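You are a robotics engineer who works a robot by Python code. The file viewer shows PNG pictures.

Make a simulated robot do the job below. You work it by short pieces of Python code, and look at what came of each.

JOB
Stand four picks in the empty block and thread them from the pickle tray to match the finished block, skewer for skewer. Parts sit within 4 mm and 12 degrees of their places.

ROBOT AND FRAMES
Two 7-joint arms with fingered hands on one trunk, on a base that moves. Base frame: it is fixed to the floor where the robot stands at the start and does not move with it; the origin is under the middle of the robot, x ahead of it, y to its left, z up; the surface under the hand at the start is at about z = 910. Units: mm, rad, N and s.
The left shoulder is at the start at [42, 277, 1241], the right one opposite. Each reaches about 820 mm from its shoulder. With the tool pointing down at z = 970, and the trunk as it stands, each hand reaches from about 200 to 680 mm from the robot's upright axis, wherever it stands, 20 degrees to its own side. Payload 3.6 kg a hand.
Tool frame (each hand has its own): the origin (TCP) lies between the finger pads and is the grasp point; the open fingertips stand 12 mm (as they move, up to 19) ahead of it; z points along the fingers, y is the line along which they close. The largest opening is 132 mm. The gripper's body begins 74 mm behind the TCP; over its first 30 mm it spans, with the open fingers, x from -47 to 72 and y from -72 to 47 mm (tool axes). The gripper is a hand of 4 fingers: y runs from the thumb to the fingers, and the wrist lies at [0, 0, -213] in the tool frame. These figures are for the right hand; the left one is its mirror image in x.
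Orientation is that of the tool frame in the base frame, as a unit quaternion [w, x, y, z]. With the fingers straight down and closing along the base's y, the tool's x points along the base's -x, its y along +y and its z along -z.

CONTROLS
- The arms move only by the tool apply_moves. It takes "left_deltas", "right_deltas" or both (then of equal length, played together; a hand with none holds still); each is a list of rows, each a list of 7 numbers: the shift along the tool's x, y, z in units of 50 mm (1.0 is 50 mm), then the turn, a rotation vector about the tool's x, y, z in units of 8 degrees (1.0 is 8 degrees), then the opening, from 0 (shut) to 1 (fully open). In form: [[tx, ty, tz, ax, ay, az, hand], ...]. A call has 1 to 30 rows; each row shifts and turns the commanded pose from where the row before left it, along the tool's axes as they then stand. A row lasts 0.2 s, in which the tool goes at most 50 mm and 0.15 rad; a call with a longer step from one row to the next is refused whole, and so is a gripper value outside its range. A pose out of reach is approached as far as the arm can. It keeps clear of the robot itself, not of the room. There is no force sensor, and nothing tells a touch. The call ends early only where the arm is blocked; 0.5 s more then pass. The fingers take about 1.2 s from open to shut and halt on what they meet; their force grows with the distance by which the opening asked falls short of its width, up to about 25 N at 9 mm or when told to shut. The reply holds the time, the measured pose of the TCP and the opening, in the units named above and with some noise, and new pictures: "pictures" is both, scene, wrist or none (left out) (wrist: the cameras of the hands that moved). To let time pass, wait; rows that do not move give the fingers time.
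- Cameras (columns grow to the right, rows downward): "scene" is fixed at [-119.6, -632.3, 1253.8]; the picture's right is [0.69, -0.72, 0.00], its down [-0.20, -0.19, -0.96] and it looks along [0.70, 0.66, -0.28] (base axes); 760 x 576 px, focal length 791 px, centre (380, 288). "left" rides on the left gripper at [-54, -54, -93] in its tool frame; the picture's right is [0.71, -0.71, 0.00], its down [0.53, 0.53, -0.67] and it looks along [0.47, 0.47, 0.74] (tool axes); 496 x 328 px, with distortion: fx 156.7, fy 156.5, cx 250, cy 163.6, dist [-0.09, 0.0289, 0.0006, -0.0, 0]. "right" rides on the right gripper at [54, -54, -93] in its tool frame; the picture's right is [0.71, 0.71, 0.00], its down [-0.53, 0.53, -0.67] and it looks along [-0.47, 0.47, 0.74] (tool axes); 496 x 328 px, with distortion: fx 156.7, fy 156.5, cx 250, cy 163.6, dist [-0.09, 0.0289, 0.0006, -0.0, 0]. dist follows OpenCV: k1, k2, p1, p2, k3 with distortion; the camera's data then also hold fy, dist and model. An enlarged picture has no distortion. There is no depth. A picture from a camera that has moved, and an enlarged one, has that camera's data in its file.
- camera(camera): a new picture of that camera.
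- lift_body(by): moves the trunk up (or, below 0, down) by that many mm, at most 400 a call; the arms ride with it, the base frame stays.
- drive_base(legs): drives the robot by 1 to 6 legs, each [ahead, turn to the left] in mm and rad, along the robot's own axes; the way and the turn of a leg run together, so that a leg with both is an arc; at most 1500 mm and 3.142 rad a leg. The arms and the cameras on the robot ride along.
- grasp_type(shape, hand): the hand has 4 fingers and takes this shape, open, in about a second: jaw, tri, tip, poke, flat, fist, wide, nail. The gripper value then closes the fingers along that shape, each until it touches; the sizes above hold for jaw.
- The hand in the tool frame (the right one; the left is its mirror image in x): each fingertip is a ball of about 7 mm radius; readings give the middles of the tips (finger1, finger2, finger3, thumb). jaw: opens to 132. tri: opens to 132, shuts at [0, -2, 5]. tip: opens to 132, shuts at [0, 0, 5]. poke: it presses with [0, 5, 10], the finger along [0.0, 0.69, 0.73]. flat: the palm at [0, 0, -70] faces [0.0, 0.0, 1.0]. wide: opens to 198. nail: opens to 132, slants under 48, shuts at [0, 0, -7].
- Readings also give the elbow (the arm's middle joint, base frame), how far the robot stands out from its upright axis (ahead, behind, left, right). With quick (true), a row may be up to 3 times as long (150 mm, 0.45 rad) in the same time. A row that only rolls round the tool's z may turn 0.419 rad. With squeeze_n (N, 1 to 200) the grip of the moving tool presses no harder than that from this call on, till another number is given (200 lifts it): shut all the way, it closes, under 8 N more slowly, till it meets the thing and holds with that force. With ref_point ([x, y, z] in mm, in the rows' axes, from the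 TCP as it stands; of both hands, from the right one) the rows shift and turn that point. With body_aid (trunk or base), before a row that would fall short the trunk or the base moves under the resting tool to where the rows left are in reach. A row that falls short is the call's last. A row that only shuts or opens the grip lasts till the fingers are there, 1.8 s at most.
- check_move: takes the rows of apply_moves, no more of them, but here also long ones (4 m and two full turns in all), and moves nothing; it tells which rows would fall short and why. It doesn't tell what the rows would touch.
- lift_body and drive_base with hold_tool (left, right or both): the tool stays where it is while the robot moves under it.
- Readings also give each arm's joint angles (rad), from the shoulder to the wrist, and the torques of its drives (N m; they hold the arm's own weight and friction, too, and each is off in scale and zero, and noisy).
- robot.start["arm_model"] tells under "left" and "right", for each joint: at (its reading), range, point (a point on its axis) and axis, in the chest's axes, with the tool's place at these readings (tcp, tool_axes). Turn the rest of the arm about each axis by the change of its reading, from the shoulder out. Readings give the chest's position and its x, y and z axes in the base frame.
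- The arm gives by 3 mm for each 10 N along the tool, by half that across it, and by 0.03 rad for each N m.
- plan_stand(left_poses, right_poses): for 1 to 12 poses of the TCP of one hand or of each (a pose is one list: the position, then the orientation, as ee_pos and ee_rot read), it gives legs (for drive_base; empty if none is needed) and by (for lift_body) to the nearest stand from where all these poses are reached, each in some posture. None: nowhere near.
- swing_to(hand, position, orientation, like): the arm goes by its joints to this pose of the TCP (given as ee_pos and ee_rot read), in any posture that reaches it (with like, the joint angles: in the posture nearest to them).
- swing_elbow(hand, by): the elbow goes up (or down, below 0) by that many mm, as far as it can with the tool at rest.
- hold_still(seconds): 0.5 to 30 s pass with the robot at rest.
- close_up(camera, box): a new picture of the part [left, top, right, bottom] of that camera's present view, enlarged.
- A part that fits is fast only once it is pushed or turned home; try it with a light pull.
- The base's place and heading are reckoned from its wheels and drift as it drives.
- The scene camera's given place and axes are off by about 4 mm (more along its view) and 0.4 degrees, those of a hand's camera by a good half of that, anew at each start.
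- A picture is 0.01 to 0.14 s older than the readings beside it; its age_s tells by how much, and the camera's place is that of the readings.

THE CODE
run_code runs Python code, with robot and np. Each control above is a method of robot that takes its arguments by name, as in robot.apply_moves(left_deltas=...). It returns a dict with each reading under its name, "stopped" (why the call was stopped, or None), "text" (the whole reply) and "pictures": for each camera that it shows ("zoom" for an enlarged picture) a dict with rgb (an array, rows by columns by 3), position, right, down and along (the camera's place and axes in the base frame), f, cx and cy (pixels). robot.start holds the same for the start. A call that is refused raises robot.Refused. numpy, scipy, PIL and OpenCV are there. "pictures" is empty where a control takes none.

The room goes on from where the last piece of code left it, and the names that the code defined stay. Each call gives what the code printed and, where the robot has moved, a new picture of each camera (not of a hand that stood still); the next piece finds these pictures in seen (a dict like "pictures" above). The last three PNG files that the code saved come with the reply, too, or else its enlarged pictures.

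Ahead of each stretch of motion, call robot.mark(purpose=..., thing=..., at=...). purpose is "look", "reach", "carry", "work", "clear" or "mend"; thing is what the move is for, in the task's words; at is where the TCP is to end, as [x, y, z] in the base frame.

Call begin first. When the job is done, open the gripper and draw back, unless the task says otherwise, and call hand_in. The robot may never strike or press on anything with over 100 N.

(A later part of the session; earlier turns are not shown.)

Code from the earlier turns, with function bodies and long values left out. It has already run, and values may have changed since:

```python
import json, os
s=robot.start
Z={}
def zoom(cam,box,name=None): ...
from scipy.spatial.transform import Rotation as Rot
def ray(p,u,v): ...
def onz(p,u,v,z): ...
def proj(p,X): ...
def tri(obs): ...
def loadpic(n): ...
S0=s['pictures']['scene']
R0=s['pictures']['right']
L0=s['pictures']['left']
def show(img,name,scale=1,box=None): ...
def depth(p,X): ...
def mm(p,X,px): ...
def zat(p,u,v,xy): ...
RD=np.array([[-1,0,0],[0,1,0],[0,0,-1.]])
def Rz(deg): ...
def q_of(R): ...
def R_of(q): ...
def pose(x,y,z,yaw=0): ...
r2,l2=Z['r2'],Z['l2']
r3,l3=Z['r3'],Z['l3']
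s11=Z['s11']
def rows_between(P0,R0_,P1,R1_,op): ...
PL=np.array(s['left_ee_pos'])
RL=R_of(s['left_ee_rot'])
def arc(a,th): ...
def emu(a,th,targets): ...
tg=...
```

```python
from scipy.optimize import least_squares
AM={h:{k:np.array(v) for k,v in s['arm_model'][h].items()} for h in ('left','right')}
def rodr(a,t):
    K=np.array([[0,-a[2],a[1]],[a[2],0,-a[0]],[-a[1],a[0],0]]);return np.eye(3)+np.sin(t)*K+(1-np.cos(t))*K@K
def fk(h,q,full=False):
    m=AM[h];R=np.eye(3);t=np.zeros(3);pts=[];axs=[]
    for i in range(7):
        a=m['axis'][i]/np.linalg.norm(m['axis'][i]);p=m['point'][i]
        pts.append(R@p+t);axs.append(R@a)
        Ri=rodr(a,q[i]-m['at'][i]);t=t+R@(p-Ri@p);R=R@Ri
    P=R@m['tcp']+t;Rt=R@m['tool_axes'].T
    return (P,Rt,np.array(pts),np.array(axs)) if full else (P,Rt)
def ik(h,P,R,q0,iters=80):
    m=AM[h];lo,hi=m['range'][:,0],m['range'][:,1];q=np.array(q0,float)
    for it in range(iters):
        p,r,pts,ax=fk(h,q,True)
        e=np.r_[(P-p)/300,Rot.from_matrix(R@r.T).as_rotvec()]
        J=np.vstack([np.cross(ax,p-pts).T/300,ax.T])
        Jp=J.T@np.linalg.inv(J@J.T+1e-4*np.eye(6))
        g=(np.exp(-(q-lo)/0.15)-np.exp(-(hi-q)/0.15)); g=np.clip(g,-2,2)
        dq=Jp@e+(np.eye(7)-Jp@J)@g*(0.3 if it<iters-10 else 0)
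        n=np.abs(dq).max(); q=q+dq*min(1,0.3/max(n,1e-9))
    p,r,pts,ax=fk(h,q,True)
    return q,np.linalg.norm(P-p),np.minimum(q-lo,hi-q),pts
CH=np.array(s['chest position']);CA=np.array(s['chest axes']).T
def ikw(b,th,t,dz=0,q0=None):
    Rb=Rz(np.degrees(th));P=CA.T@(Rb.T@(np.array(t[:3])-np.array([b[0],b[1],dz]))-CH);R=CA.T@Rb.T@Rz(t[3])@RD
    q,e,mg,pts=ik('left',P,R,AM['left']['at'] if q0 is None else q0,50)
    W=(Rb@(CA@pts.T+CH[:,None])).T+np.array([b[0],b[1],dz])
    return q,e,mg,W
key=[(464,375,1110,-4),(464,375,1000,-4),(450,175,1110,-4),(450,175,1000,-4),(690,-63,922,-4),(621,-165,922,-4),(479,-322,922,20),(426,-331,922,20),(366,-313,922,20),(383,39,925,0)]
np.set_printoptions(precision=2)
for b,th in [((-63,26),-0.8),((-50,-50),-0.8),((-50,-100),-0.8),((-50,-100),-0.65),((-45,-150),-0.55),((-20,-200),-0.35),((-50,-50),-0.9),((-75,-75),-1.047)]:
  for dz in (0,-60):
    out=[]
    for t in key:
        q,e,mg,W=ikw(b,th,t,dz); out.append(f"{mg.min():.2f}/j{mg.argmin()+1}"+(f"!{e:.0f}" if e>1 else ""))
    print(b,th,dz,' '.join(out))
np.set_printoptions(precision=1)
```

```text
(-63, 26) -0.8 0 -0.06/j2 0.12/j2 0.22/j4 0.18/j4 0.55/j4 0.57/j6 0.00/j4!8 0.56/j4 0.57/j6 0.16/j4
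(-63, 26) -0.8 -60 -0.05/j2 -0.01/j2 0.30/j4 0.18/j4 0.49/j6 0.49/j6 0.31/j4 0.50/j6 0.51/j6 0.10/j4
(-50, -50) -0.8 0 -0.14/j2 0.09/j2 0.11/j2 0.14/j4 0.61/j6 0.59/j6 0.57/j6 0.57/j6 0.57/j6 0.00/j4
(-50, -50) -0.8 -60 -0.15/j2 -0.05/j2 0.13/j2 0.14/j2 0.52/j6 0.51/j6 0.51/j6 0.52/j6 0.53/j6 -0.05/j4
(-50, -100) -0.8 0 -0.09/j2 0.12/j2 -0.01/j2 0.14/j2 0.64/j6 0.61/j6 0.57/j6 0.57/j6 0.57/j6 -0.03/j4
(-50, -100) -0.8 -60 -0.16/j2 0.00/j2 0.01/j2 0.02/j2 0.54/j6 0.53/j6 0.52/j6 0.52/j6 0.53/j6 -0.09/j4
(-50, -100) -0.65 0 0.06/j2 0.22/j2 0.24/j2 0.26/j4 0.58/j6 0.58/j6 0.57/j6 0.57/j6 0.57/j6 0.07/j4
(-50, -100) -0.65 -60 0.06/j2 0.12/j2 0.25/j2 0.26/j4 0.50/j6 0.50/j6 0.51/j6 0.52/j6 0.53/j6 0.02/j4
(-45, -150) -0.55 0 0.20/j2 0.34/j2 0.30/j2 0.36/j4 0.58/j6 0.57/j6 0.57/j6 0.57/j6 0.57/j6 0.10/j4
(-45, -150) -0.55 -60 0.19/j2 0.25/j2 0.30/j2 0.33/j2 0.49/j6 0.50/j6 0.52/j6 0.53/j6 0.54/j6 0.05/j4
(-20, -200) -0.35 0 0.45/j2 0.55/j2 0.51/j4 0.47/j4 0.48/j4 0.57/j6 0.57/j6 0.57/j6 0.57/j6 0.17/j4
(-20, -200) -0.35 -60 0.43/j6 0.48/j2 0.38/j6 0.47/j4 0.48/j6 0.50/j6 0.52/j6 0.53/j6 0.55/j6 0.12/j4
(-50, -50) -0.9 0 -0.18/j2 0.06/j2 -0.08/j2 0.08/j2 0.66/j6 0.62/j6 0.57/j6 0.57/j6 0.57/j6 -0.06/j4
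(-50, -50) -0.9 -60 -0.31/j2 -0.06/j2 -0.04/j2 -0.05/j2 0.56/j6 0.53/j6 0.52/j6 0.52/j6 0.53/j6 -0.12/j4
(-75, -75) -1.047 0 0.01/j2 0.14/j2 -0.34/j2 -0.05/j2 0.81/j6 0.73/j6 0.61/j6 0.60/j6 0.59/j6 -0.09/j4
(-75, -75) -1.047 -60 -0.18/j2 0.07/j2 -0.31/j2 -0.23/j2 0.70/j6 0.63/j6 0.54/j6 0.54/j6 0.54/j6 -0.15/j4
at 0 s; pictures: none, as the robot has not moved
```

```python
def ikw(h,b,th,t,dz=0,q0=None):
    Rb=Rz(np.degrees(th));P=CA.T@(Rb.T@(np.array(t[:3])-np.array([b[0],b[1],dz]))-CH);R=CA.T@Rb.T@Rz(t[3])@RD
    q,e,mg,pts=ik(h,P,R,AM[h]['at'] if q0 is None else q0,50)
    W=(Rb@(CA@pts.T+CH[:,None])).T+np.array([b[0],b[1],dz])
    return q,e,mg,W
for yaw in (86,-94):
  key=[(464,375,1110,yaw),(464,375,1000,yaw),(450,175,1110,yaw),(450,175,1000,yaw),(690,-63,922,yaw),(621,-165,922,yaw),(479,-322,922,yaw),(426,-331,922,yaw),(366,-313,922,yaw),(383,39,925,yaw),(340,-183,925,yaw)]
  for b,th in [((-10,260),0.35),((10,300),0.25),((-10,230),0.4),((30,330),0.15),((-30,180),0.55)]:
    out=[];el=[];j7=[]
    for t in key:
        q,e,mg,W=ikw('right',b,th,t); out.append(f"{mg.min():.2f}/j{mg.argmin()+1}"+(f"!{e:.0f}" if e>1 else ""));el.append(W[3].round().astype(int).tolist());j7.append(round(q[6],1))
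    print(yaw,b,th,' '.join(out)); print('    ',el,j7)
p=zoom('scene',[560,170,760,576],'s12')
p=zoom('scene',[580,420,760,576],'s13')
p=zoom('right',[10,10,170,135],'r4')
```

```text
86 (-10, 260) 0.35 0.45/j6 0.52/j6 0.43/j6 0.47/j4 0.20/j7 0.20/j7 -0.15/j7 -0.21/j7 -0.05/j7 0.14/j4 0.24/j4
     [[420, 89, 1319], [429, 89, 1236], [403, -111, 1313], [412, -111, 1234], [409, -110, 1185], [343, -211, 1201], [238, -276, 1289], [212, -276, 1322], [143, -289, 1318], [318, -234, 1208], [192, -259, 1375]] [np.float64(-1.6), np.float64(-1.5), np.float64(-1.6), np.float64(-1.5), np.float64(-2.8), np.float64(-2.8), np.float64(-3.2), np.float64(-3.2), np.float64(-3.1), np.float64(-1.6), np.float64(-2.4)]
86 (10, 300) 0.25 0.46/j6 0.52/j6 0.43/j6 0.45/j4 0.08/j7 0.09/j7 -0.18/j7 -0.29/j7 -0.19/j7 0.16/j4 0.33/j4
     [[420, 89, 1322], [430, 89, 1238], [386, -107, 1314], [395, -108, 1233], [405, -77, 1184], [338, -181, 1194], [208, -263, 1218], [202, -255, 1302], [152, -259, 1322], [287, -225, 1209], [167, -242, 1362]] [np.float64(-1.6), np.float64(-1.5), np.float64(-1.6), np.float64(-1.6), np.float64(-2.9), np.float64(-2.9), np.float64(-3.2), np.float64(-3.3), np.float64(-3.2), np.float64(-1.8), np.float64(-2.6)]
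86 (-10, 230) 0.4 0.44/j6 0.52/j6 0.43/j6 0.48/j4 0.32/j7 0.30/j7 -0.10/j7 -0.07/j7 0.03/j7 0.11/j4 0.15/j4
     [[426, 88, 1318], [435, 88, 1236], [423, -113, 1314], [433, -113, 1234], [417, -143, 1186], [352, -239, 1211], [255, -290, 1316], [205, -304, 1320], [160, -306, 1338], [348, -241, 1201], [215, -275, 1382]] [np.float64(-1.5), np.float64(-1.5), np.float64(-1.5), np.float64(-1.5), np.float64(-2.7), np.float64(-2.7), np.float64(-3.1), np.float64(-3.1), np.float64(-3.0), np.float64(-1.5), np.float64(-2.3)]
86 (30, 330) 0.15 0.47/j6 0.53/j6 0.43/j6 0.44/j4 -0.06/j7 -0.01/j7 -0.27/j7 -0.26/j7 -0.29/j7 0.18/j4 0.31/j7
     [[415, 90, 1324], [426, 89, 1239], [369, -103, 1315], [379, -105, 1233], [406, -36, 1184], [337, -154, 1190], [210, -238, 1200], [165, -251, 1231], [156, -239, 1319], [261, -215, 1205], [145, -231, 1346]] [np.float64(-1.6), np.float64(-1.5), np.float64(-1.7), np.float64(-1.6), np.float64(-3.1), np.float64(-3.0), np.float64(-3.3), np.float64(-3.3), np.float64(-3.3), np.float64(-1.8), np.float64(-2.7)]
86 (-30, 180) 0.55 0.43/j6 0.51/j6 0.42/j6 0.48/j4 0.44/j7 0.41/j7 0.02/j7 0.05/j7 0.12/j7 0.09/j4 0.05/j4
     [[431, 88, 1314], [440, 87, 1234], [446, -114, 1312], [455, -114, 1234], [429, -175, 1193], [369, -262, 1239], [263, -314, 1328], [212, -328, 1330], [193, -318, 1367], [387, -242, 1206], [256, -282, 1397]] [np.float64(-1.5), np.float64(-1.5), np.float64(-1.4), np.float64(-1.4), np.float64(-2.6), np.float64(-2.6), np.float64(-3.0), np.float64(-3.0), np.float64(-2.9), np.float64(-1.4), np.float64(-2.0)]
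-94 (-10, 260) 0.35 0.50/j6 0.58/j6 0.49/j6 0.47/j4 0.64/j6 0.74/j6 0.70/j2 0.57/j2 0.43/j2 0.14/j4 0.24/j4
     [[416, 90, 1332], [429, 90, 1253], [399, -110, 1331], [413, -108, 1259], [410, -109, 1191], [347, -208, 1218], [246, -270, 1299], [216, -274, 1326], [181, -273, 1354], [328, -227, 1239], [182, -267, 1365]] [np.float64(1.6), np.float64(1.6), np.float64(1.6), np.float64(1.6), np.float64(0.3), np.float64(0.3), np.float64(-0.0), np.float64(-0.1), np.float64(-0.0), np.float64(1.5), np.float64(0.7)]
-94 (10, 300) 0.25 0.51/j6 0.59/j6 0.47/j4 0.45/j4 0.59/j4 0.70/j6 0.81/j2 0.67/j2 0.52/j2 0.15/j4 0.32/j4
     [[416, 90, 1336], [429, 91, 1255], [381, -106, 1331], [396, -106, 1258], [406, -77, 1187], [341, -180, 1207], [236, -249, 1274], [205, -254, 1305], [169, -252, 1338], [297, -218, 1239], [160, -247, 1355]] [np.float64(1.6), np.float64(1.6), np.float64(1.5), np.float64(1.6), np.float64(0.2), np.float64(0.2), np.float64(-0.1), np.float64(-0.2), np.float64(-0.1), np.float64(1.4), np.float64(0.6)]
-94 (-10, 230) 0.4 0.49/j6 0.58/j6 0.50/j6 0.47/j4 0.66/j6 0.78/j6 0.63/j2 0.50/j2 0.37/j2 0.10/j4 0.15/j4
     [[422, 89, 1330], [434, 90, 1252], [419, -113, 1332], [433, -110, 1259], [418, -142, 1196], [356, -235, 1229], [255, -290, 1316], [225, -293, 1340], [192, -291, 1365], [358, -233, 1234], [202, -286, 1371]] [np.float64(1.6), np.float64(1.6), np.float64(1.6), np.float64(1.7), np.float64(0.5), np.float64(0.4), np.float64(0.0), np.float64(0.0), np.float64(0.1), np.float64(1.7), np.float64(0.9)]
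-94 (30, 330) 0.15 0.52/j6 0.60/j6 0.47/j4 0.44/j4 0.38/j4 0.66/j6 0.88/j6 0.78/j2 0.61/j2 0.18/j4 0.40/j4
     [[411, 91, 1338], [425, 92, 1257], [365, -102, 1332], [380, -102, 1257], [406, -37, 1184], [339, -153, 1198], [228, -231, 1248], [193, -239, 1281], [156, -239, 1319], [272, -210, 1235], [140, -233, 1341]] [np.float64(1.6), np.float64(1.6), np.float64(1.4), np.float64(1.5), np.float64(0.1), np.float64(0.1), np.float64(-0.2), np.float64(-0.2), np.float64(-0.2), np.float64(1.3), np.float64(0.5)]
-94 (-30, 180) 0.55 0.48/j6 0.57/j6 0.49/j6 0.48/j4 0.70/j6 0.89/j6 0.49/j2 0.38/j2 0.27/j2 0.08/j4 0.05/j4
     [[428, 88, 1326], [439, 89, 1249], [441, -114, 1330], [455, -111, 1260], [432, -172, 1208], [374, -256, 1254], [277, -303, 1341], [247, -307, 1361], [222, -302, 1385], [396, -232, 1239], [238, -298, 1383]] [np.float64(1.6), np.float64(1.7), np.float64(1.7), np.float64(1.8), np.float64(0.6), np.float64(0.5), np.float64(0.1), np.float64(0.1), np.float64(0.2), np.float64(1.8), np.float64(1.1)]
at 0 s; pictures: 048_zoom.png, 049_zoom.png, 050_zoom.png
```

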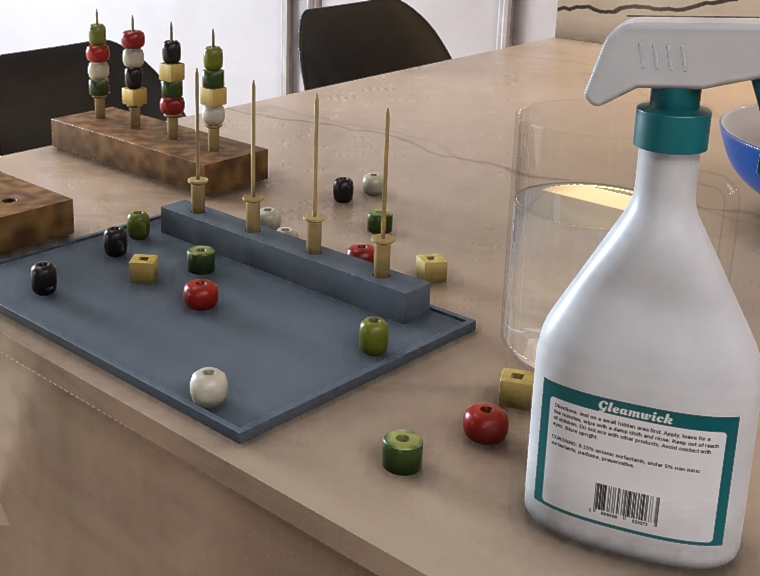

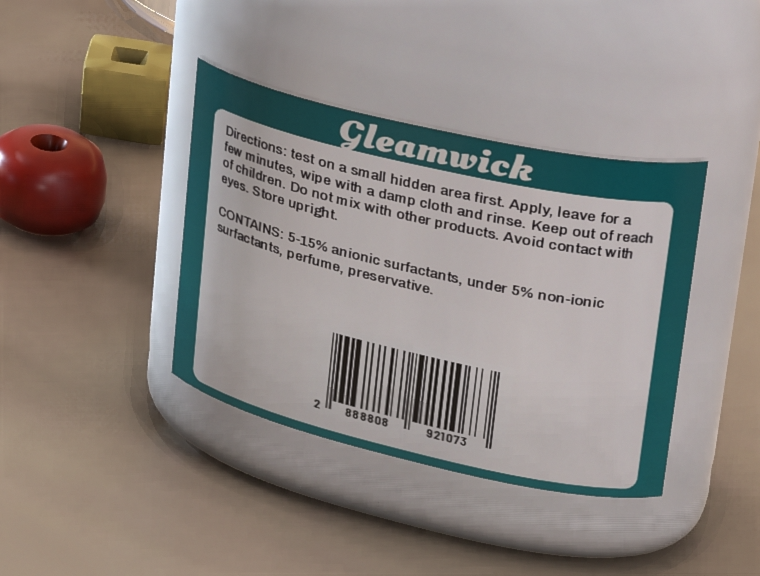

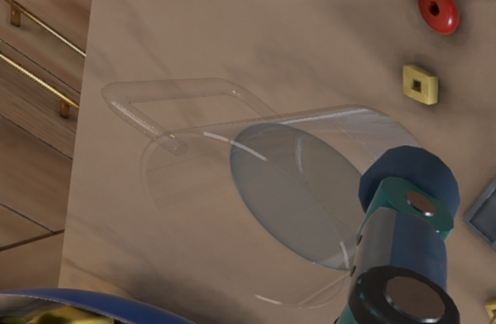

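```python
s12,s13,r4=Z['s12'],Z['s13'],Z['r4']
print('bottle base',[onz(s13,*a,912)[:2] for a in [(155,415),(180,448),(230,480),(400,535),(600,558),(690,540)]])
for z in (920,925,930):
    a=onz(s13,173,374,z);b=onz(s13,662,496,z);print(z,a,b,zat(s13,198,58,a),zat(s13,708,163,b),np.degrees(np.arctan2(*(b-a)[[1,0]])))
p=zoom('scene',[570,220,760,440],'s14')
p=zoom('scene',[620,170,760,300],'s15')
p=zoom('right',[70,40,160,130],'r5')
```

```text
bottle base [array([ 370.6, -390.2]), array([ 363.7, -399.6]), array([ 360.6, -412.1]), array([ 366.7, -444.1]), array([ 385.9, -474.5]), array([ 403.3, -484.7])]
920 [ 374.9 -391.3  920. ] [ 401.4 -479.2  920. ] [ 374.7 -390.8  990.8] [ 401.3 -479.   990.4] -73.23916116848301
925 [ 367.5 -394.9  925. ] [ 393.6 -481.5  925. ] [ 367.3 -394.4  994.8] [ 393.5 -481.3  994.4] -73.23916116848301
930 [ 360.1 -398.5  930. ] [ 385.8 -483.8  930. ] [ 359.9 -398.   998.7] [ 385.7 -483.6  998.3] -73.23916116848292
at 0 s; pictures: 051_zoom.png, 052_zoom.png, 053_zoom.png
```

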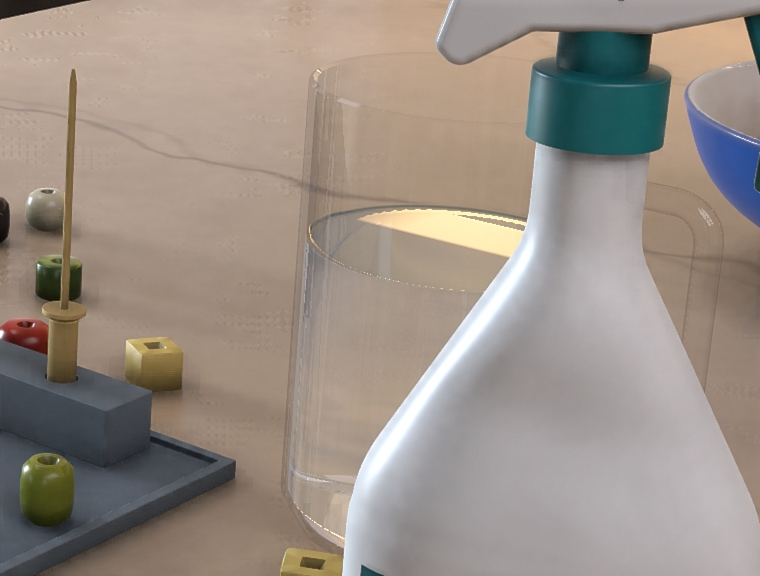

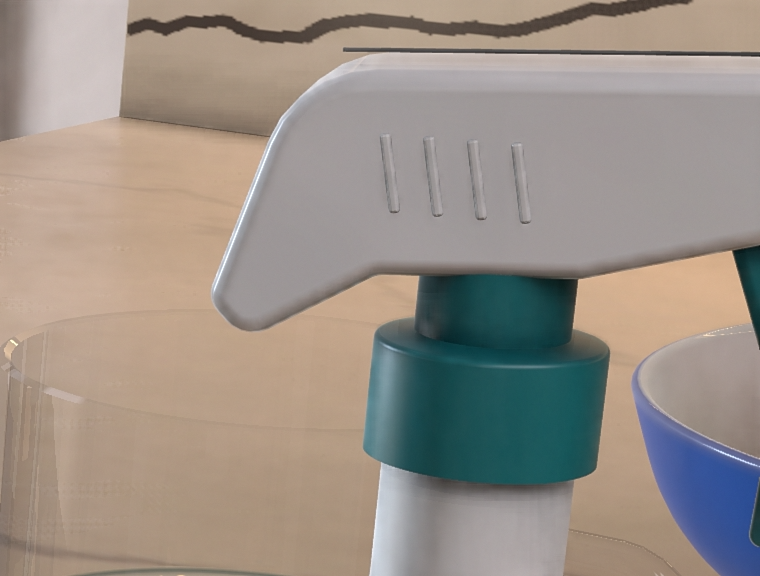

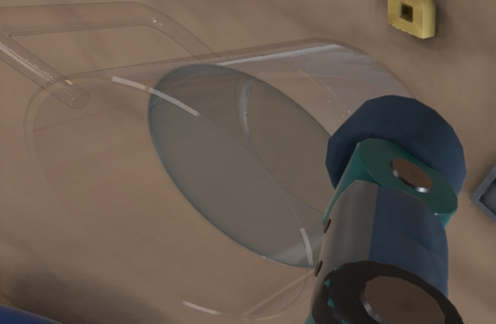

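```python
s14,s15,r5=Z['s14'],Z['s15'],Z['r5']
def circ(P):
    P=np.array(P)[:,:2];A=np.c_[2*P,np.ones(len(P))];c=np.linalg.lstsq(A,(P**2).sum(1),rcond=None)[0]
    r=np.sqrt(c[2]+c[0]**2+c[1]**2);return c[:2],r,np.std(np.linalg.norm(P-c[:2],axis=1))
for z in (990,1000,1010,1020,1030):
    print(z,circ([onz(r5,*a,z) for a in [(149,110),(165,76),(200,64),(250,76),(300,110),(160,155),(200,210),(250,250),(305,267)]]),
      circ([onz(s14,*a,z) for a in [(308,235),(340,213),(410,206),(480,211),(527,219),(330,262),(390,281),(470,289)]]))
for z in (1060,1070,1080):
    print(z,circ([onz(r5,*a,z) for a in [(24,130),(45,88),(115,77),(195,113),(310,255),(290,305),(195,308),(60,205)]]))
print([onz(r5,*a,910) for a in [(340,42),(385,70),(410,97)]], onz(s14,345,555,910),onz(s14,300,522,910))
# bottle head: vertical plane through the centre, along -73 deg
c=np.array([401,-431.]);u=np.array([np.cos(np.radians(-73)),np.sin(np.radians(-73))]);n=np.array([-u[1],u[0]])
def onplane(p,a,b):
    o,d=ray(p,a,b);t=((c-o[:2])@n)/(d[:2]@n);return o+t*d
for a in [(212,298),(250,330),(285,110),(370,55),(495,300),(487,400),(760,55)]: print(a,onplane(s15,*a))
```

```text
990 (array([ 603. , -330.1]), np.float64(55.88810593025474), np.float64(0.7549687257987536)) (array([ 665.9, -274.9]), np.float64(57.38009466176393), np.float64(1.1935207433367097))
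1000 (array([ 595.3, -326.2]), np.float64(54.247233765535334), np.float64(0.7328028794746552)) (array([ 636.1, -288.4]), np.float64(55.204958397093755), np.float64(1.1482773489718539))
1010 (array([ 587.6, -322.3]), np.float64(52.60636160082163), np.float64(0.7106370331505885)) (array([ 606.3, -302. ]), np.float64(53.029822132418374), np.float64(1.1030339546070078))
1020 (array([ 580. , -318.5]), np.float64(50.965489436099894), np.float64(0.6884711868264861)) (array([ 576.5, -315.5]), np.float64(50.85468586774729), np.float64(1.0577905602422313))
1030 (array([ 572.3, -314.6]), np.float64(49.32461727138099), np.float64(0.6663053405023645)) (array([ 546.8, -329.1]), np.float64(48.67954960308077), np.float64(1.0125471658774627))
1060 (array([ 598.2, -327.9]), np.float64(58.11068895084118), np.float64(0.6551973103219901))
1070 (array([ 588.7, -323.1]), np.float64(55.96321337985442), np.float64(0.6309845494083701))
1080 (array([ 579.2, -318.3]), np.float64(53.815737808869834), np.float64(0.6067717884947557))
[array([ 537.6, -349.4,  910. ]), array([ 532.1, -322.9,  910. ]), array([ 535.3, -304.6,  910. ])] [ 529.6 -308.4  910. ] [ 543.1 -282.2  910. ]
(212, 298) [ 389.1 -391.9 1136.5]
(250, 330) [ 390.8 -397.8 1132. ]
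(285, 110) [ 391.4 -399.7 1166.5]
(370, 55) [ 394.8 -410.6 1175.7]
(495, 300) [ 401.  -431.  1140.2]
(487, 400) [ 401.1 -431.5 1124.8]
(760, 55) [ 410.2 -461.1 1179.2]
at 0 s; pictures: none, as the robot has not moved
```

```python
for i in range(3):
    r=robot.camera(camera='scene'); print({k:r[k] for k in r if k not in('pictures','text')})
robot.mark(purpose='reach',thing='first pick in the tray rack (stand from which one arm reaches tray and block)',at=[438,259,1239])
r=robot.drive_base(legs=[[-160,1.57],[230,0],[217,-1.29]])
print(r['text'])
last=r
```

```text
{'stopped': None, 'taken': ''}
{'stopped': None, 'taken': ''}
{'stopped': None, 'taken': ''}
t: 8.2
left_ee_pos: [-164.0, 392.5, 1171.0]
left_ee_rot: [-0.001, -0.611, 0.792, -0.001]
left_opening: 132.1
left_shape: jaw
left_fingertips: [[-72.9, 0.1, 5.2], [0.0, 73.5, 4.2], [73.2, 0.5, 5.4], [-0.6, -73.0, 5.4]]
left_joint angles: [1.438, 1.059, -0.876, 1.819, -1.365, 1.909, -0.457]
left_joint torques: [16.57, 3.01, 7.43, -0.54, 0.28, 0.17, 0.07]
left_elbow: [-421.6, 307.5, 1284.8]
right_ee_pos: [200.2, 259.8, 1235.9]
right_ee_rot: [-0.001, -0.611, 0.792, 0.0]
right_opening: 132.1
right_shape: jaw
right_fingertips: [[72.2, 0.5, 5.5], [-0.2, 71.7, 4.7], [-71.4, -0.5, 4.8], [0.0, -73.3, 5.8]]
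right_joint angles: [1.703, 0.857, -0.927, 1.763, 1.934, -1.941, -0.188]
right_joint torques: [12.23, 2.39, 5.53, -1.02, 0.02, 0.1, -0.01]
right_elbow: [428.0, 120.7, 1337.7]
trunk travel left (down, up): [-500.0, 176.0]
robot x, y, heading: [-39.2, -82.7, 1.31]
stands out: [511.0, 259.0, 543.0, 467.0]
chest position: [-38.6, -81.6, 1223.4]
chest axes: [[0.2536, 0.9672, -0.0112], [-0.9673, 0.2536, -0.0001], [0.0028, 0.0109, 0.9999]]
stopped in leg 1: the robot was blocked (the scanner: something stands in an arm's way); the commanded pose is now the measured one
at 8 s; pictures: scene, right, left
```

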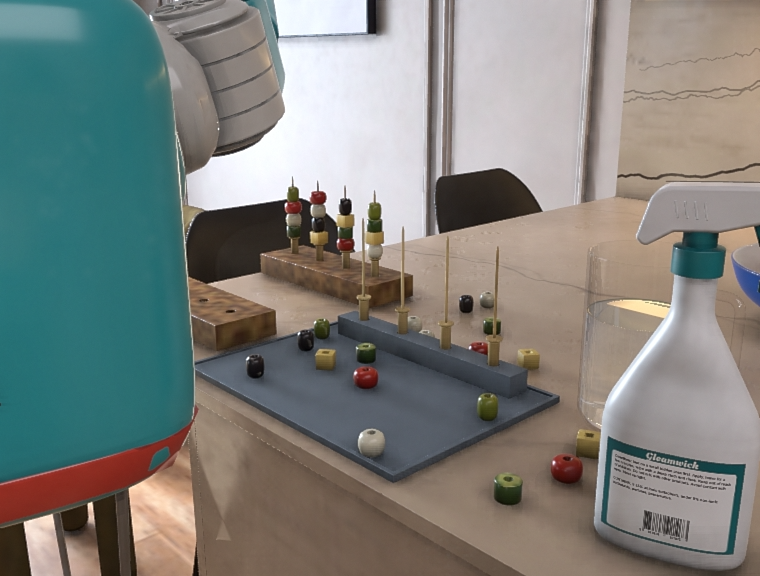

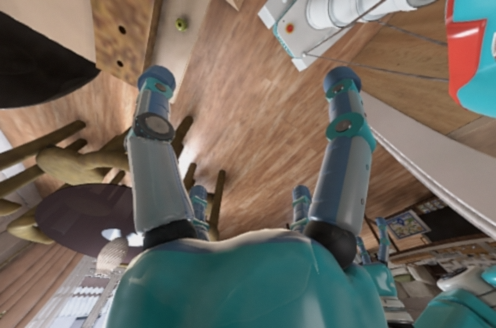

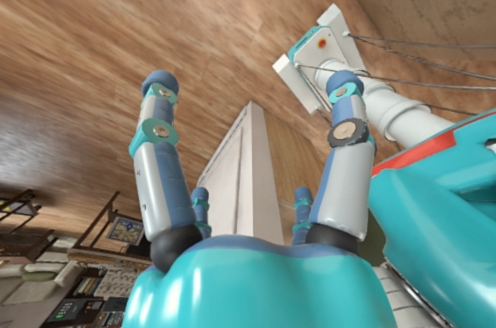

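```python
L1,R1=seen['left'],seen['right']
print([onz(L1,*a,0)[:2] for a in [(252,100),(265,108),(200,172),(290,128),(320,150)]])
print([onz(R1,*a,0)[:2] for a in [(362,93),(400,140)]])
p=zoom('left',[180,0,380,240],'l4')
p=zoom('right',[300,0,496,220],'r6')
p=zoom('right',[60,0,320,170],'r7')
```

```text
[array([-475.7,  189.8]), array([-478.7,   62.4]), array([-1480.3,   288.5]), array([-519. , -238.1]), array([-555.8, -669.2])]
[array([-780.8,   54.2]), array([-1581.6,   128.2])]
at 8 s; pictures: 059_zoom.png, 060_zoom.png, 061_zoom.png
```

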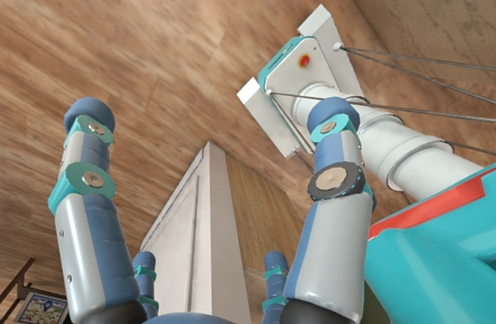

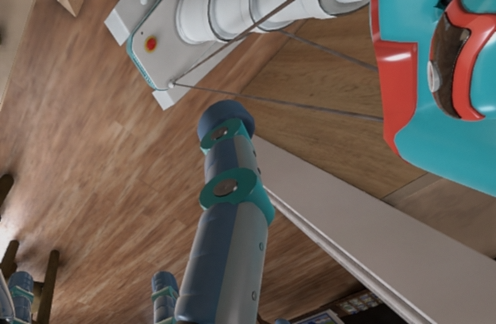

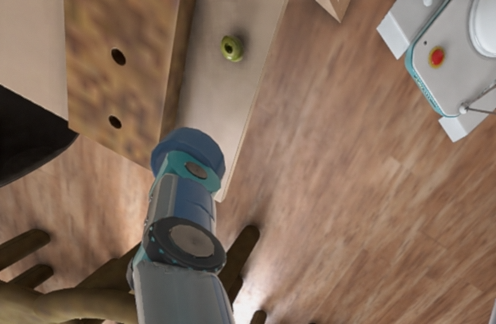

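```python
r7,l4=Z['r7'],Z['l4']
print(onz(r7,115,122,943),onz(r7,118,57,943),onz(r7,229,47,934))
print('island corner',onz(r7,340,23,0),onz(r7,318,2,0),'wall',onz(l4,210,140,0),onz(l4,226,153,0))
print('base',[onz(l4,*a,100)[:2] for a in [(237,96),(252,78),(297,31),(322,4)]])
def sim(b,th,legs,n=8):
    out=[];b=np.array(b,float)
    for a,t in legs:
        for i in range(n):
            b=b+a/n*np.array([np.cos(th+t/n/2),np.sin(th+t/n/2)]);th+=t/n;out.append((b.copy(),th))
    return out
def f(x): 
    b,th=sim((-39,-83),1.31,[(x[0],0),(x[1],-1.03)])[-1];return b-np.array([20,290])
print(least_squares(f,[200,200]).x)
for legs in ([[100,0.26],[165,0],[90,-1.29]],[[60,0.26],[230,0],[100,-1.29]]):
  for b,th in sim((-39,-83),1.31,legs,4):
    R=Rz(np.degrees(th))[:2,:2]
    print(b,round(th,2),'FR',b+R@[250,-215],'RR',b+R@[-250,-215],'elbowL',b+R@[286,469])
```

```text
[461.8 381.2 943. ] [458.5 315.2 943. ] [364.6 251.6 934. ]
island corner [350.3 141.9   0. ] [432.9 135.7   0. ] wall [-474.5  193.8    0. ] [-493.6   60.3    0. ]
base [array([-188.7,  205.9]), array([-92.4, 187.2]), array([131.9, 124.7]), array([237.3,  97.8])]
[444.8 -83.1]
[-33.3 -58.6] 1.38 FR [226.2 144.7] RR [ 128.9 -345.7] elbowL [-437.7  313.1]
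[-29.3 -34. ] 1.44 FR [216.5 185.8] RR [ 151.3 -309.9] elbowL [-457.   310.7]
[-26.8  -9.1] 1.5 FR [204.1 226.2] RR [ 171.3 -272.7] elbowL [-476.   307.1]
[-26.   15.9] 1.57 FR [189.2 265.7] RR [ 188.8 -234.3] elbowL [-494.8  302.3]
[-26.   57.1] 1.57 FR [189.2 307. ] RR [ 188.8 -193. ] elbowL [-494.7  343.5]
[-25.9  98.4] 1.57 FR [189.3 348.2] RR [ 188.9 -151.8] elbowL [-494.7  384.8]
[-25.9 139.6] 1.57 FR [189.3 389.5] RR [ 188.9 -110.5] elbowL [-494.7  426. ]
[-25.9 180.9] 1.57 FR [189.3 430.7] RR [188.9 -69.3] elbowL [-494.6  467.3]
[-22.2 203.1] 1.25 FR [261.1 371.8] RR [ 102.2 -102.3] elbowL [-376.1  623.3]
[-11.7 223. ] 0.92 FR [310.4 293.3] RR [   9.5 -106.1] elbowL [-214.2  733.7]
[  4.5 238.6] 0.6 FR [332.3 203.1] RR [-79.6 -80.3] elbowL [-25.6 787.1]
[ 24.8 248.2] 0.28 FR [324.5 110.6] RR [-156.   -27.5] elbowL [170.1 777.9]
[-35.6 -68.4] 1.38 FR [223.9 135. ] RR [ 126.6 -355.4] elbowL [-440.   303.4]
[-33.2 -53.6] 1.44 FR [212.6 166.2] RR [ 147.4 -329.5] elbowL [-460.9  291.1]
[-31.7 -38.7] 1.5 FR [199.3 196.7] RR [ 166.4 -302.3] elbowL [-480.9  277.6]
[-31.2 -23.7] 1.57 FR [184.  226.2] RR [ 183.6 -273.8] elbowL [-500.   262.7]
[-31.1  33.8] 1.57 FR [184.  283.7] RR [ 183.7 -216.3] elbowL [-499.9  320.2]
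[-31.1  91.3] 1.57 FR [184.1 341.2] RR [ 183.7 -158.8] elbowL [-499.9  377.7]
[-31.1 148.8] 1.57 FR [184.1 398.7] RR [ 183.7 -101.3] elbowL [-499.8  435.2]
[-31.  206.3] 1.57 FR [184.2 456.2] RR [183.8 -43.8] elbowL [-499.8  492.7]
[-27. 231.] 1.25 FR [256.3 399.7] RR [ 97.5 -74.3] elbowL [-380.8  651.2]
[-15.3 253.1] 0.92 FR [306.8 323.4] RR [  5.9 -75.9] elbowL [-217.8  763.8]
[  2.7 270.4] 0.6 FR [330.5 234.9] RR [-81.4 -48.4] elbowL [-27.4 818.9]
[ 25.3 281.1] 0.28 FR [325.  143.6] RR [-155.5    5.4] elbowL [170.6 810.9]
at 8 s; pictures: none, as the robot has not moved
```

```python
robot.mark(purpose='reach',thing='first pick in the tray rack (working stand)',at=[435,263,1236])
r=robot.drive_base(legs=[[360,0.29],[28,-1.32]])
print(r['text'])
last=r
```

```text
t: 14.4
left_ee_pos: [343.4, 708.7, 1169.5]
left_ee_rot: [-0.001, -0.15, 0.989, 0.0]
left_opening: 132.1
left_shape: jaw
left_fingertips: [[-72.9, 0.1, 5.2], [0.0, 73.5, 4.2], [73.2, 0.5, 5.4], [-0.6, -73.0, 5.4]]
left_joint angles: [1.44, 1.054, -0.876, 1.817, -1.365, 1.909, -0.454]
left_joint torques: [16.25, 2.89, 6.97, 0.08, 0.31, 0.14, 0.09]
left_elbow: [139.7, 887.4, 1282.1]
right_ee_pos: [422.7, 329.4, 1235.6]
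right_ee_rot: [0.0, -0.15, 0.989, 0.001]
right_opening: 132.1
right_shape: jaw
right_fingertips: [[72.2, 0.5, 5.5], [-0.2, 71.7, 4.7], [-71.4, -0.5, 4.8], [0.0, -73.3, 5.8]]
right_joint angles: [1.702, 0.862, -0.925, 1.766, 1.936, -1.941, -0.19]
right_joint torques: [12.16, 2.32, 5.51, -0.88, 0.0, 0.13, -0.02]
right_elbow: [424.2, 62.7, 1334.0]
trunk travel left (down, up): [-500.0, 176.0]
robot x, y, heading: [5.5, 349.7, 0.297]
stands out: [512.0, 259.0, 541.0, 468.0]
chest position: [6.4, 353.2, 1221.9]
chest axes: [[0.955, 0.2964, -0.0114], [-0.2964, 0.9551, -0.0001], [0.0109, 0.0035, 0.9999]]
at 14 s; pictures: scene, right, left
```

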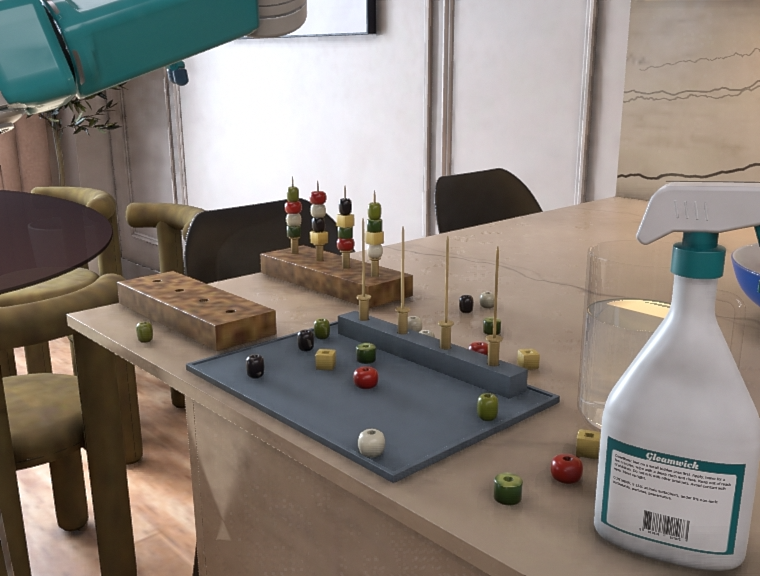

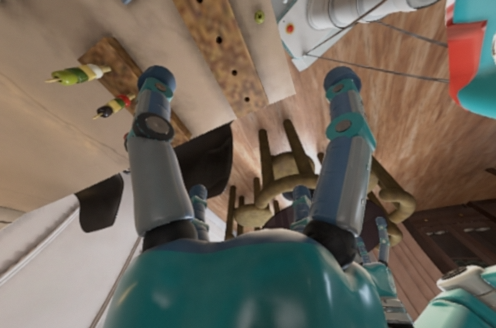

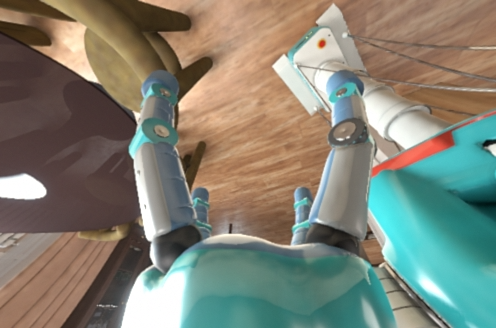

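```python
R2=seen['right']
p=zoom('right',[165,0,305,125],'r8')
p=zoom('scene',[110,255,290,391],'s16')
print(robot.hold_still.__doc__)
```

```text
None
at 14 s; pictures: 064_zoom.png, 065_zoom.png
```

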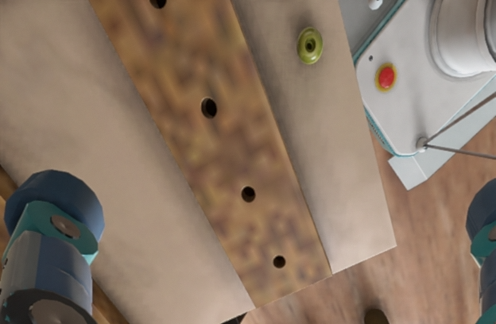

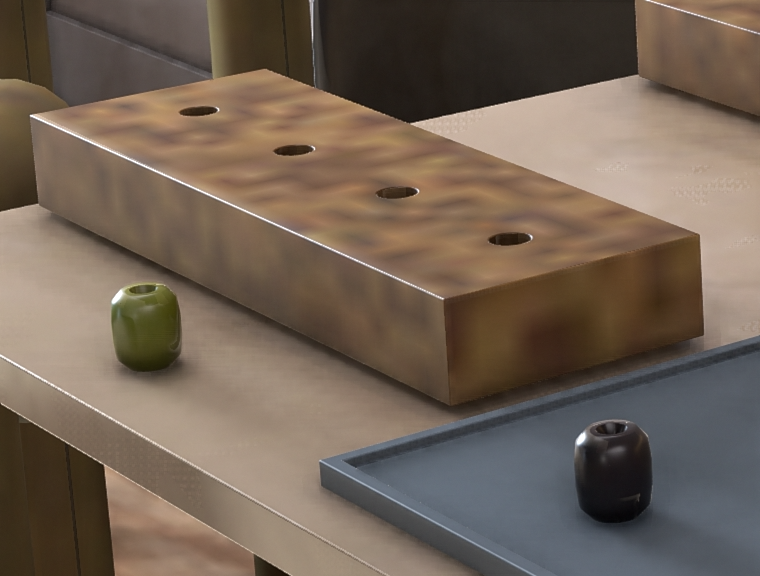

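```python
r8,s16=Z['r8'],Z['s16']
print([onz(r8,*a,943) for a in [(279,262),(248.5,194.5),(209,107.5)]],onz(r8,310,45,934),onz(r8,397,246,910))
print([onz(s16,*a,943) for a in [(198.5,111),(294.5,149.7),(397,192),(510.5,239)]],onz(s16,144,289,934),onz(S0,67,314,910))
P,R=np.array(last['right_ee_pos']),R_of(last['right_ee_rot'])
def chk(tg,P=P,R=R):
    rows=[]
    for (x,y,z,yaw) in tg:
        P1=np.array([x,y,z]);R1=Rz(yaw)@RD
        rows.append(rows_between(P,R,P1,R1,0.3));P,R=P1,R1
    return robot.check_move(right_deltas=rows)['text']
print(chk([(557,46,1110,-94),(543,-164,1110,-94),(543,-164,1010,-94),(450,181,1110,-94),(464,381,1110,-94),(464,381,1000,-94),(464,381,1110,-94),(690,-57,1000,-94),(690,-57,922,-94),(621,-159,922,-94),(479,-316,922,-94),(366,-307,922,-94),(340,-177,922,-94),(383,45,925,-94),(362,246,925,-94)]))
```

```text
[array([456.9, 379.2, 943. ]), array([452.8, 313.1, 943. ]), array([448.9, 246.2, 943. ])] [361.2 251.5 934. ] [341.6 433.7 910. ]
[array([463.6, 374.2, 943. ]), array([459.9, 308.5, 943. ]), array([455.5, 242.9, 943. ]), array([451. , 176.3, 943. ])] [362.4 239.  934. ] [345.1 419.7 910. ]
every row is in reach
right fingertips at the last pose, as now bent (base frame): [[365.0, 317.0, 922.0], [431.0, 240.0, 922.0], [354.0, 174.0, 923.0], [287.0, 251.0, 923.0]]
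at 14 s; pictures: scene
```

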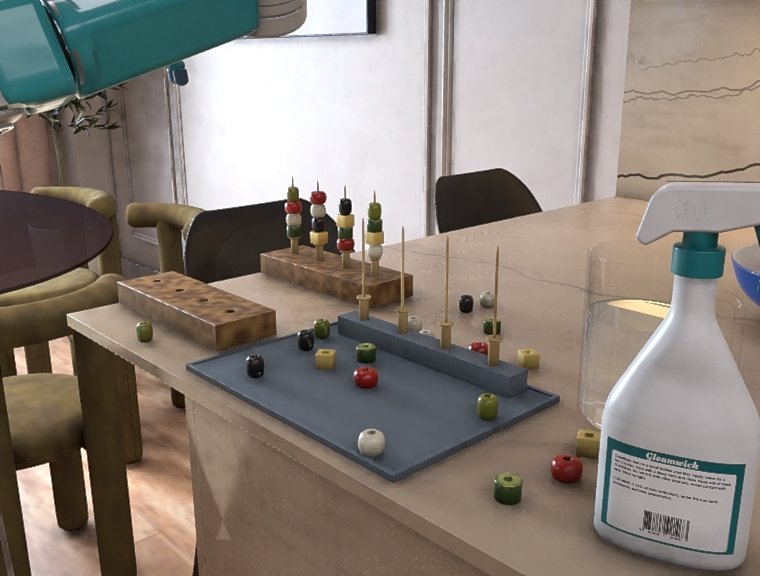

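```python
from scipy.spatial.transform import Slerp
class C: pass
C.P=np.array(last['right_ee_pos'],float); C.R=Rz(17.2)@RD; C.op=132.0; C.log=[]
YAW=-93.5
def RY(y=YAW): return Rz(y)@RD
def plan(wps,rad=30,acc=16):
    # wps: list of (P,R or None,opening mm or None,speed mm/row)
    Ps=[C.P];Rs=[C.R];Os=[C.op];Vs=[]
    for w in wps:
        Ps.append(np.array(w[0],float));Rs.append(Rs[-1] if w[1] is None else w[1]);Os.append(Os[-1] if w[2] is None else w[2]);Vs.append(w[3])
    n=len(wps);L=[np.linalg.norm(Ps[i+1]-Ps[i]) for i in range(n)]
    N=120;us=np.linspace(0,n,n*N+1)
    def lin(u):
        i=min(int(u),n-1);return Ps[i]+(u-i)*(Ps[i+1]-Ps[i])
    pts=np.array([lin(u) for u in us])
    for i in range(1,n):
        rr=rad[i-1] if isinstance(rad,(list,tuple)) else rad
        rr=min(rr,L[i-1]*0.49,L[i]*0.49)
        if rr<0.5: continue
        a,b=rr/L[i-1],rr/L[i];A,B=lin(i-a),lin(i+b)
        for k,u in enumerate(us):
            if i-a<u<i+b:
                t=0.5*(u-i+a)/a if u<i else 0.5+0.5*(u-i)/b
                pts[k]=(1-t)**2*A+2*t*(1-t)*Ps[i]+t*t*B
    rots=Slerp(np.arange(n+1),Rot.from_matrix(np.array(Rs)))(us);ops=np.interp(us,np.arange(n+1),Os)
    ds=np.linalg.norm(np.diff(pts,axis=0),axis=1);da=(rots[:-1].inv()*rots[1:]).magnitude()
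    de=np.maximum(np.maximum(ds,da*330),1e-4)
    v=np.array([Vs[min(int(u),n-1)] for u in us],float);v[0]=v[-1]=2.0
    for k in range(1,len(v)): v[k]=min(v[k],np.sqrt(v[k-1]**2+2*acc*de[k-1]))
    for k in range(len(v)-2,-1,-1): v[k]=min(v[k],np.sqrt(v[k+1]**2+2*acc*de[k]))
    t=np.r_[0,np.cumsum(2*de/(v[:-1]+v[1:]))];m=max(1,int(np.ceil(t[-1]-0.05)))
    uu=np.interp(np.arange(1,m+1)/m*t[-1],t,us)
    sl=Slerp(np.arange(n+1),Rot.from_matrix(np.array(Rs)))
    return [(np.array([np.interp(u,us,pts[:,j]) for j in range(3)]),sl(min(u,n)).as_matrix(),float(np.interp(u,us,ops))) for u in uu]
def torows(seq):
    P,R=C.P,C.R;rows=[]
    for P1,R1_,o in seq:
        rows.append(rows_between(P,R,P1,R1_,float(np.clip(o/132,0,1))));P,R=P1,R1_
    return rows
def meas(r): return np.array(r['right_ee_pos']),R_of(r['right_ee_rot'])
def run(seq,quiet=False,**kw):
    global last
    while seq:
        part,seq=seq[:30],seq[30:]
        r=robot.apply_moves(right_deltas=torows(part),**kw);last=r
        C.P,C.R,C.op=part[-1]
        Pm,Rm=meas(r);e=Pm-C.P;ea=np.degrees(Rot.from_matrix(Rm@C.R.T).as_rotvec())
        C.log.append((r['t'],C.P.copy(),C.R.copy(),Pm,Rm,np.array(r['right_joint angles'])))
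        if not quiet: print(f"t={r['t']} rows={len(part)} cmd={C.P} err={e} rot={np.round(ea,2).tolist()} open={r['right_opening']}/{C.op:.1f} elbow={r['right_elbow']}")
        if r['stopped']:
            print('STOPPED',r['text']);raise RuntimeError('stopped')
    return r
def go(*wps,rad=30,**kw): return run(plan(wps,rad),**kw)
def grip(o,**kw): return run([(C.P,C.R,o)],**kw)
robot.mark(purpose='reach',thing='first pick',at=[550,44,1105])
r=go(((550,44,1105),RY(),36,45))
print(r['text'])
```

```text
t=18.8 rows=17 cmd=[ 550.   44. 1105.] err=[-2.9 -0.5  1.4] rot=[0.01, 0.32, 0.1] open=36.2/36.0 elbow=[320.5, -136.9, 1312.9]
t: 18.8
left_ee_pos: [342.9, 708.3, 1169.3]
left_ee_rot: [-0.001, -0.15, 0.989, 0.0]
left_opening: 132.1
left_shape: jaw
left_fingertips: [[-72.9, 0.1, 5.2], [0.0, 73.5, 4.2], [73.2, 0.5, 5.4], [-0.6, -73.0, 5.4]]
left_joint angles: [1.44, 1.054, -0.876, 1.819, -1.367, 1.909, -0.452]
left_joint torques: [16.9, 3.56, 6.98, -0.46, 0.3, 0.13, 0.05]
left_elbow: [137.3, 883.8, 1284.3]
right_ee_pos: [547.1, 43.5, 1106.4]
right_ee_rot: [-0.002, 0.728, 0.686, -0.002]
right_opening: 36.2
right_shape: jaw
right_fingertips: [[24.7, 0.0, 5.7], [0.0, 24.4, 5.3], [-23.7, -0.3, 5.1], [0.4, -25.3, 5.7]]
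right_joint angles: [1.412, 1.581, -1.288, 1.735, 1.817, -1.569, 0.824]
right_joint torques: [9.79, 3.84, 6.22, -0.68, 0.07, 0.08, -0.01]
right_elbow: [320.5, -136.9, 1312.9]
right joints allow a turn about the tool's z of: [2.094, -3.84]
trunk travel left (down, up): [-500.0, 176.0]
robot x, y, heading: [0.9, 352.1, 0.3]
stands out: [511.0, 253.0, 541.0, 630.0]
chest position: [5.8, 353.4, 1222.5]
chest axes: [[0.9552, 0.2959, -0.0109], [-0.2959, 0.9552, 0.0], [0.0104, 0.0032, 0.9999]]
at 19 s; pictures: scene, right
```

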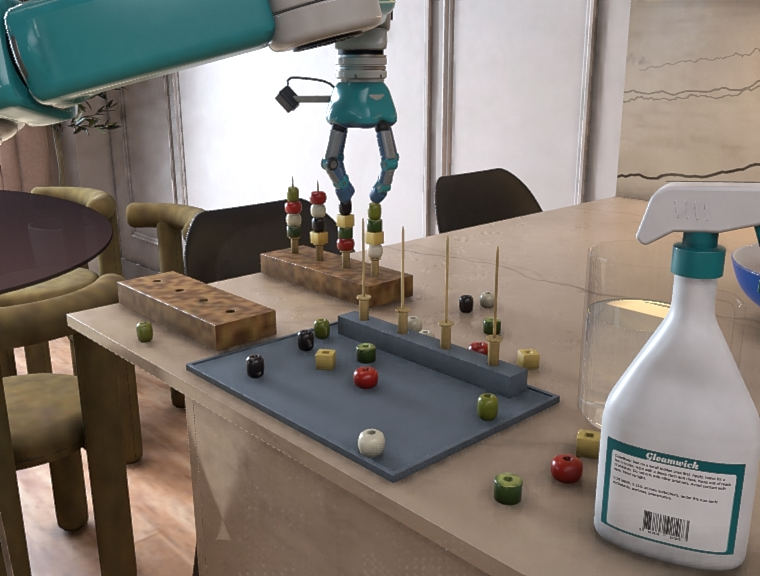

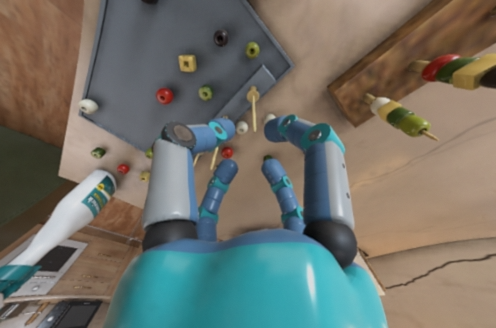

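```python
R3=seen['right'];print({k:v for k,v in R3.items() if k!='rgb'})
p=zoom('scene',[260,20,460,250],'s17')
p=zoom('right',[195,75,315,185],'r9')
p=zoom('right',[140,15,300,121],'r10')
```

```text
{'position': array([ 499. ,  103.3, 1199.6]), 'right': array([ 0.7,  0.7, -0. ]), 'down': array([ 0.5, -0.6,  0.7]), 'along': array([ 0.4, -0.5, -0.7]), 'f': 156.7, 'cx': 250.0, 'cy': 163.6, 'fy': 156.5, 'dist': array([-0.1,  0. ,  0. , -0. ,  0. ]), 'model': 'radial', 'age_s': 0.042}
at 19 s; pictures: 070_zoom.png, 071_zoom.png, 072_zoom.png
```

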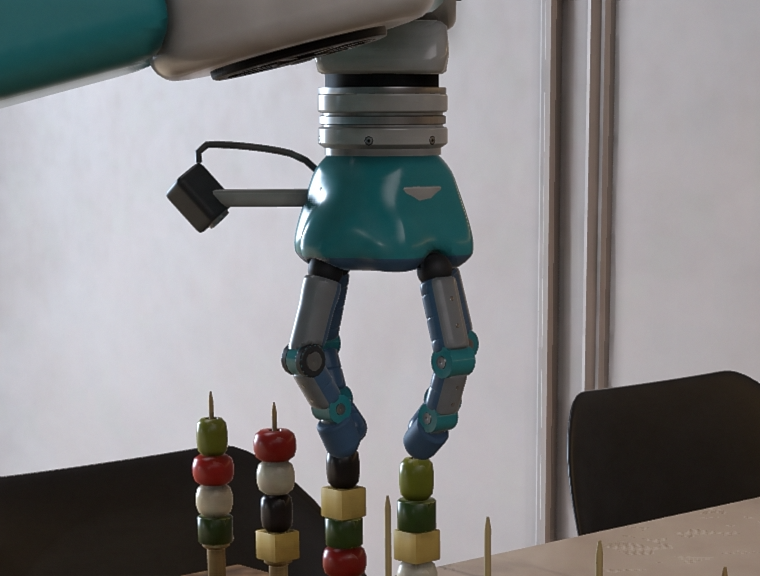

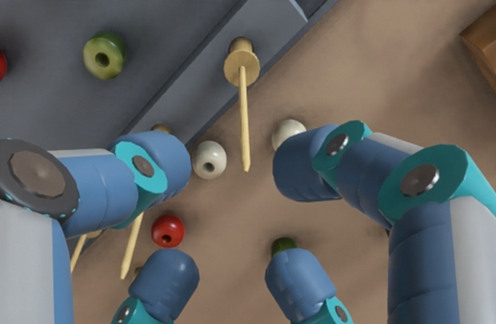

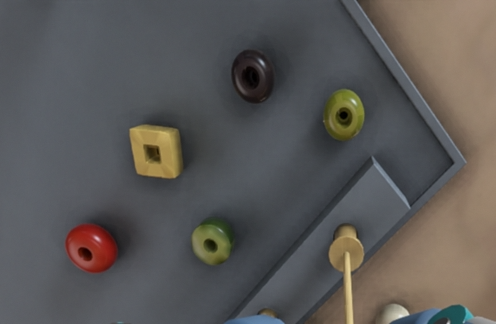

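```python
np.set_printoptions(precision=2)
def camR(p): return np.array([p['right'],p['down'],p['along']]).T
dat=[('R0',R0,[392.7,-145.2,1238.7],[-0.001,0.001,1.0,-0.001]),('R1',R1,[200.2,259.8,1235.9],[-0.001,-0.611,0.792,0.0]),('R2',R2,[422.7,329.4,1235.6],[0.0,-0.15,0.989,0.001]),('R3',R3,[547.1,43.5,1106.4],[-0.002,0.728,0.686,-0.002]),
('L0',L0,[429.9,239.5,1170.8],[-0.001,-0.001,1.0,0.0]),('L1',L1,[-164.0,392.5,1171.0],[-0.001,-0.611,0.792,-0.001])]
for n,p,P,q in dat:
    R=R_of(q);print(n,R.T@(p['position']-np.array(P)),np.round(R.T@p['along'],4).tolist(),np.round(R.T@p['right'],4).tolist())
for k in ('r9','r10'): pass
for i in range(3):
    p=robot.camera(camera='right')['pictures']['right'];print(p['position'],np.round(p['along'],4).tolist())
print(open('now.json').read()[:1500])
print(last['right_ee_pos'],last['right_ee_rot'])
```

```text
R0 [ 51.08 -53.39 -91.69] [-0.4724, 0.4751, 0.7423] [0.7082, 0.706, -0.001]
R1 [ 53.45 -55.64 -95.18] [-0.4726, 0.4724, 0.7439] [0.7057, 0.7085, -0.0016]
R2 [ 51.84 -53.55 -94.32] [-0.469, 0.4724, 0.7462] [0.708, 0.7062, -0.0021]
R3 [ 56.82 -52.09 -92.92] [-0.4727, 0.4742, 0.7427] [0.7078, 0.7064, -0.0006]
L0 [-55.11 -51.81 -93.51] [0.4706, 0.4742, 0.7441] [0.7091, -0.7051, 0.0009]
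L1 [-55.58 -54.86 -93.44] [0.4719, 0.4726, 0.7443] [0.7075, -0.7067, 0.0001]
[ 499.   103.3 1199.6] [0.4411, -0.4999, -0.7453]
[ 499.   103.3 1199.6] [0.4411, -0.4999, -0.7453]
[ 499.   103.3 1199.6] [0.4411, -0.4999, -0.7453]
{"scene": "pics/069_scene", "right": "pics/069_right", "left": "pics/069_left"}
[547.1, 43.5, 1106.4] [-0.002, 0.728, 0.686, -0.002]
at 19 s; pictures: none, as the robot has not moved
```

```python
import glob
for f_ in sorted(glob.glob('pics/*_left.json')):
    d=json.load(open(f_));print(f_,d['position'],d['along'],d['right'])
p=robot.camera(camera='left')['pictures']['left'];print(p['position'],p['along'].tolist())
for f_ in sorted(glob.glob('pics/*_right.json')):
    d=json.load(open(f_));print(f_,d['position'],d['along'],d['right'])
```

```text
pics/000_left.json [485.3, 187.8, 1264.2] [-0.473, 0.4733, -0.7432] [-0.7077, -0.7065, 0.0005]
pics/001_left.json [485.3, 187.8, 1264.2] [-0.473, 0.4733, -0.7432] [-0.7077, -0.7065, 0.0005]
pics/040_left.json [485.3, 187.8, 1264.2] [-0.473, 0.4733, -0.7432] [-0.7077, -0.7065, 0.0005]
pics/047_left.json [485.3, 187.8, 1264.2] [-0.473, 0.4733, -0.7432] [-0.7077, -0.7065, 0.0005]
pics/058_left.json [-96.8, 432.6, 1264.3] [-0.5772, -0.3386, -0.7431] [0.504, -0.8637, 0.0021]
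pics/063_left.json [411.2, 674.9, 1263.3] [-0.5922, 0.3112, -0.7433] [-0.4664, -0.8846, 0.0013]
pics/067_left.json [411.2, 674.9, 1263.3] [-0.5922, 0.3112, -0.7433] [-0.4664, -0.8846, 0.0013]
pics/069_left.json [411.5, 676.4, 1264.0] [-0.5929, 0.3099, -0.7432] [-0.4659, -0.8848, 0.0027]
[ 411.5  676.4 1264. ] [-0.5929, 0.3099, -0.7432]
pics/000_right.json [341.7, -198.3, 1330.6] [0.4719, 0.4727, -0.7442] [-0.7068, 0.7074, 0.001]
pics/001_right.json [341.7, -198.3, 1330.6] [0.4719, 0.4727, -0.7442] [-0.7068, 0.7074, 0.001]
pics/040_right.json [341.7, -198.3, 1330.6] [0.4719, 0.4727, -0.7442] [-0.7068, 0.7074, 0.001]
pics/047_right.json [341.7, -198.3, 1330.6] [0.4719, 0.4727, -0.7442] [-0.7068, 0.7074, 0.001]
pics/058_right.json [240.6, 194.1, 1331.1] [-0.3382, 0.5761, -0.7441] [-0.8644, -0.5028, 0.0036]
pics/063_right.json [389.1, 262.7, 1329.8] [0.3076, 0.5917, -0.7451] [-0.8856, 0.4645, 0.0033]
pics/067_right.json [389.1, 262.7, 1329.8] [0.3076, 0.5917, -0.7451] [-0.8856, 0.4645, 0.0033]
pics/069_right.json [499.0, 103.3, 1199.6] [0.4411, -0.4999, -0.7453] [0.7472, 0.6646, -0.0035]
pics/073_right.json [499.0, 103.3, 1199.6] [0.4411, -0.4999, -0.7453] [0.7472, 0.6646, -0.0035]
pics/074_right.json [499.0, 103.3, 1199.6] [0.4411, -0.4999, -0.7453] [0.7472, 0.6646, -0.0035]
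pics/075_right.json [499.0, 103.3, 1199.6] [0.4411, -0.4999, -0.7453] [0.7472, 0.6646, -0.0035]
at 19 s; pictures: none, as the robot has not moved
```

```python
p=zoom('right',[70,85,170,195],'r11')
p=zoom('right',[215,80,297,134],'r12')
p=zoom('right',[320,40,496,156],'r13')
```

```text
at 19 s; pictures: 077_zoom.png, 078_zoom.png, 079_zoom.png
```

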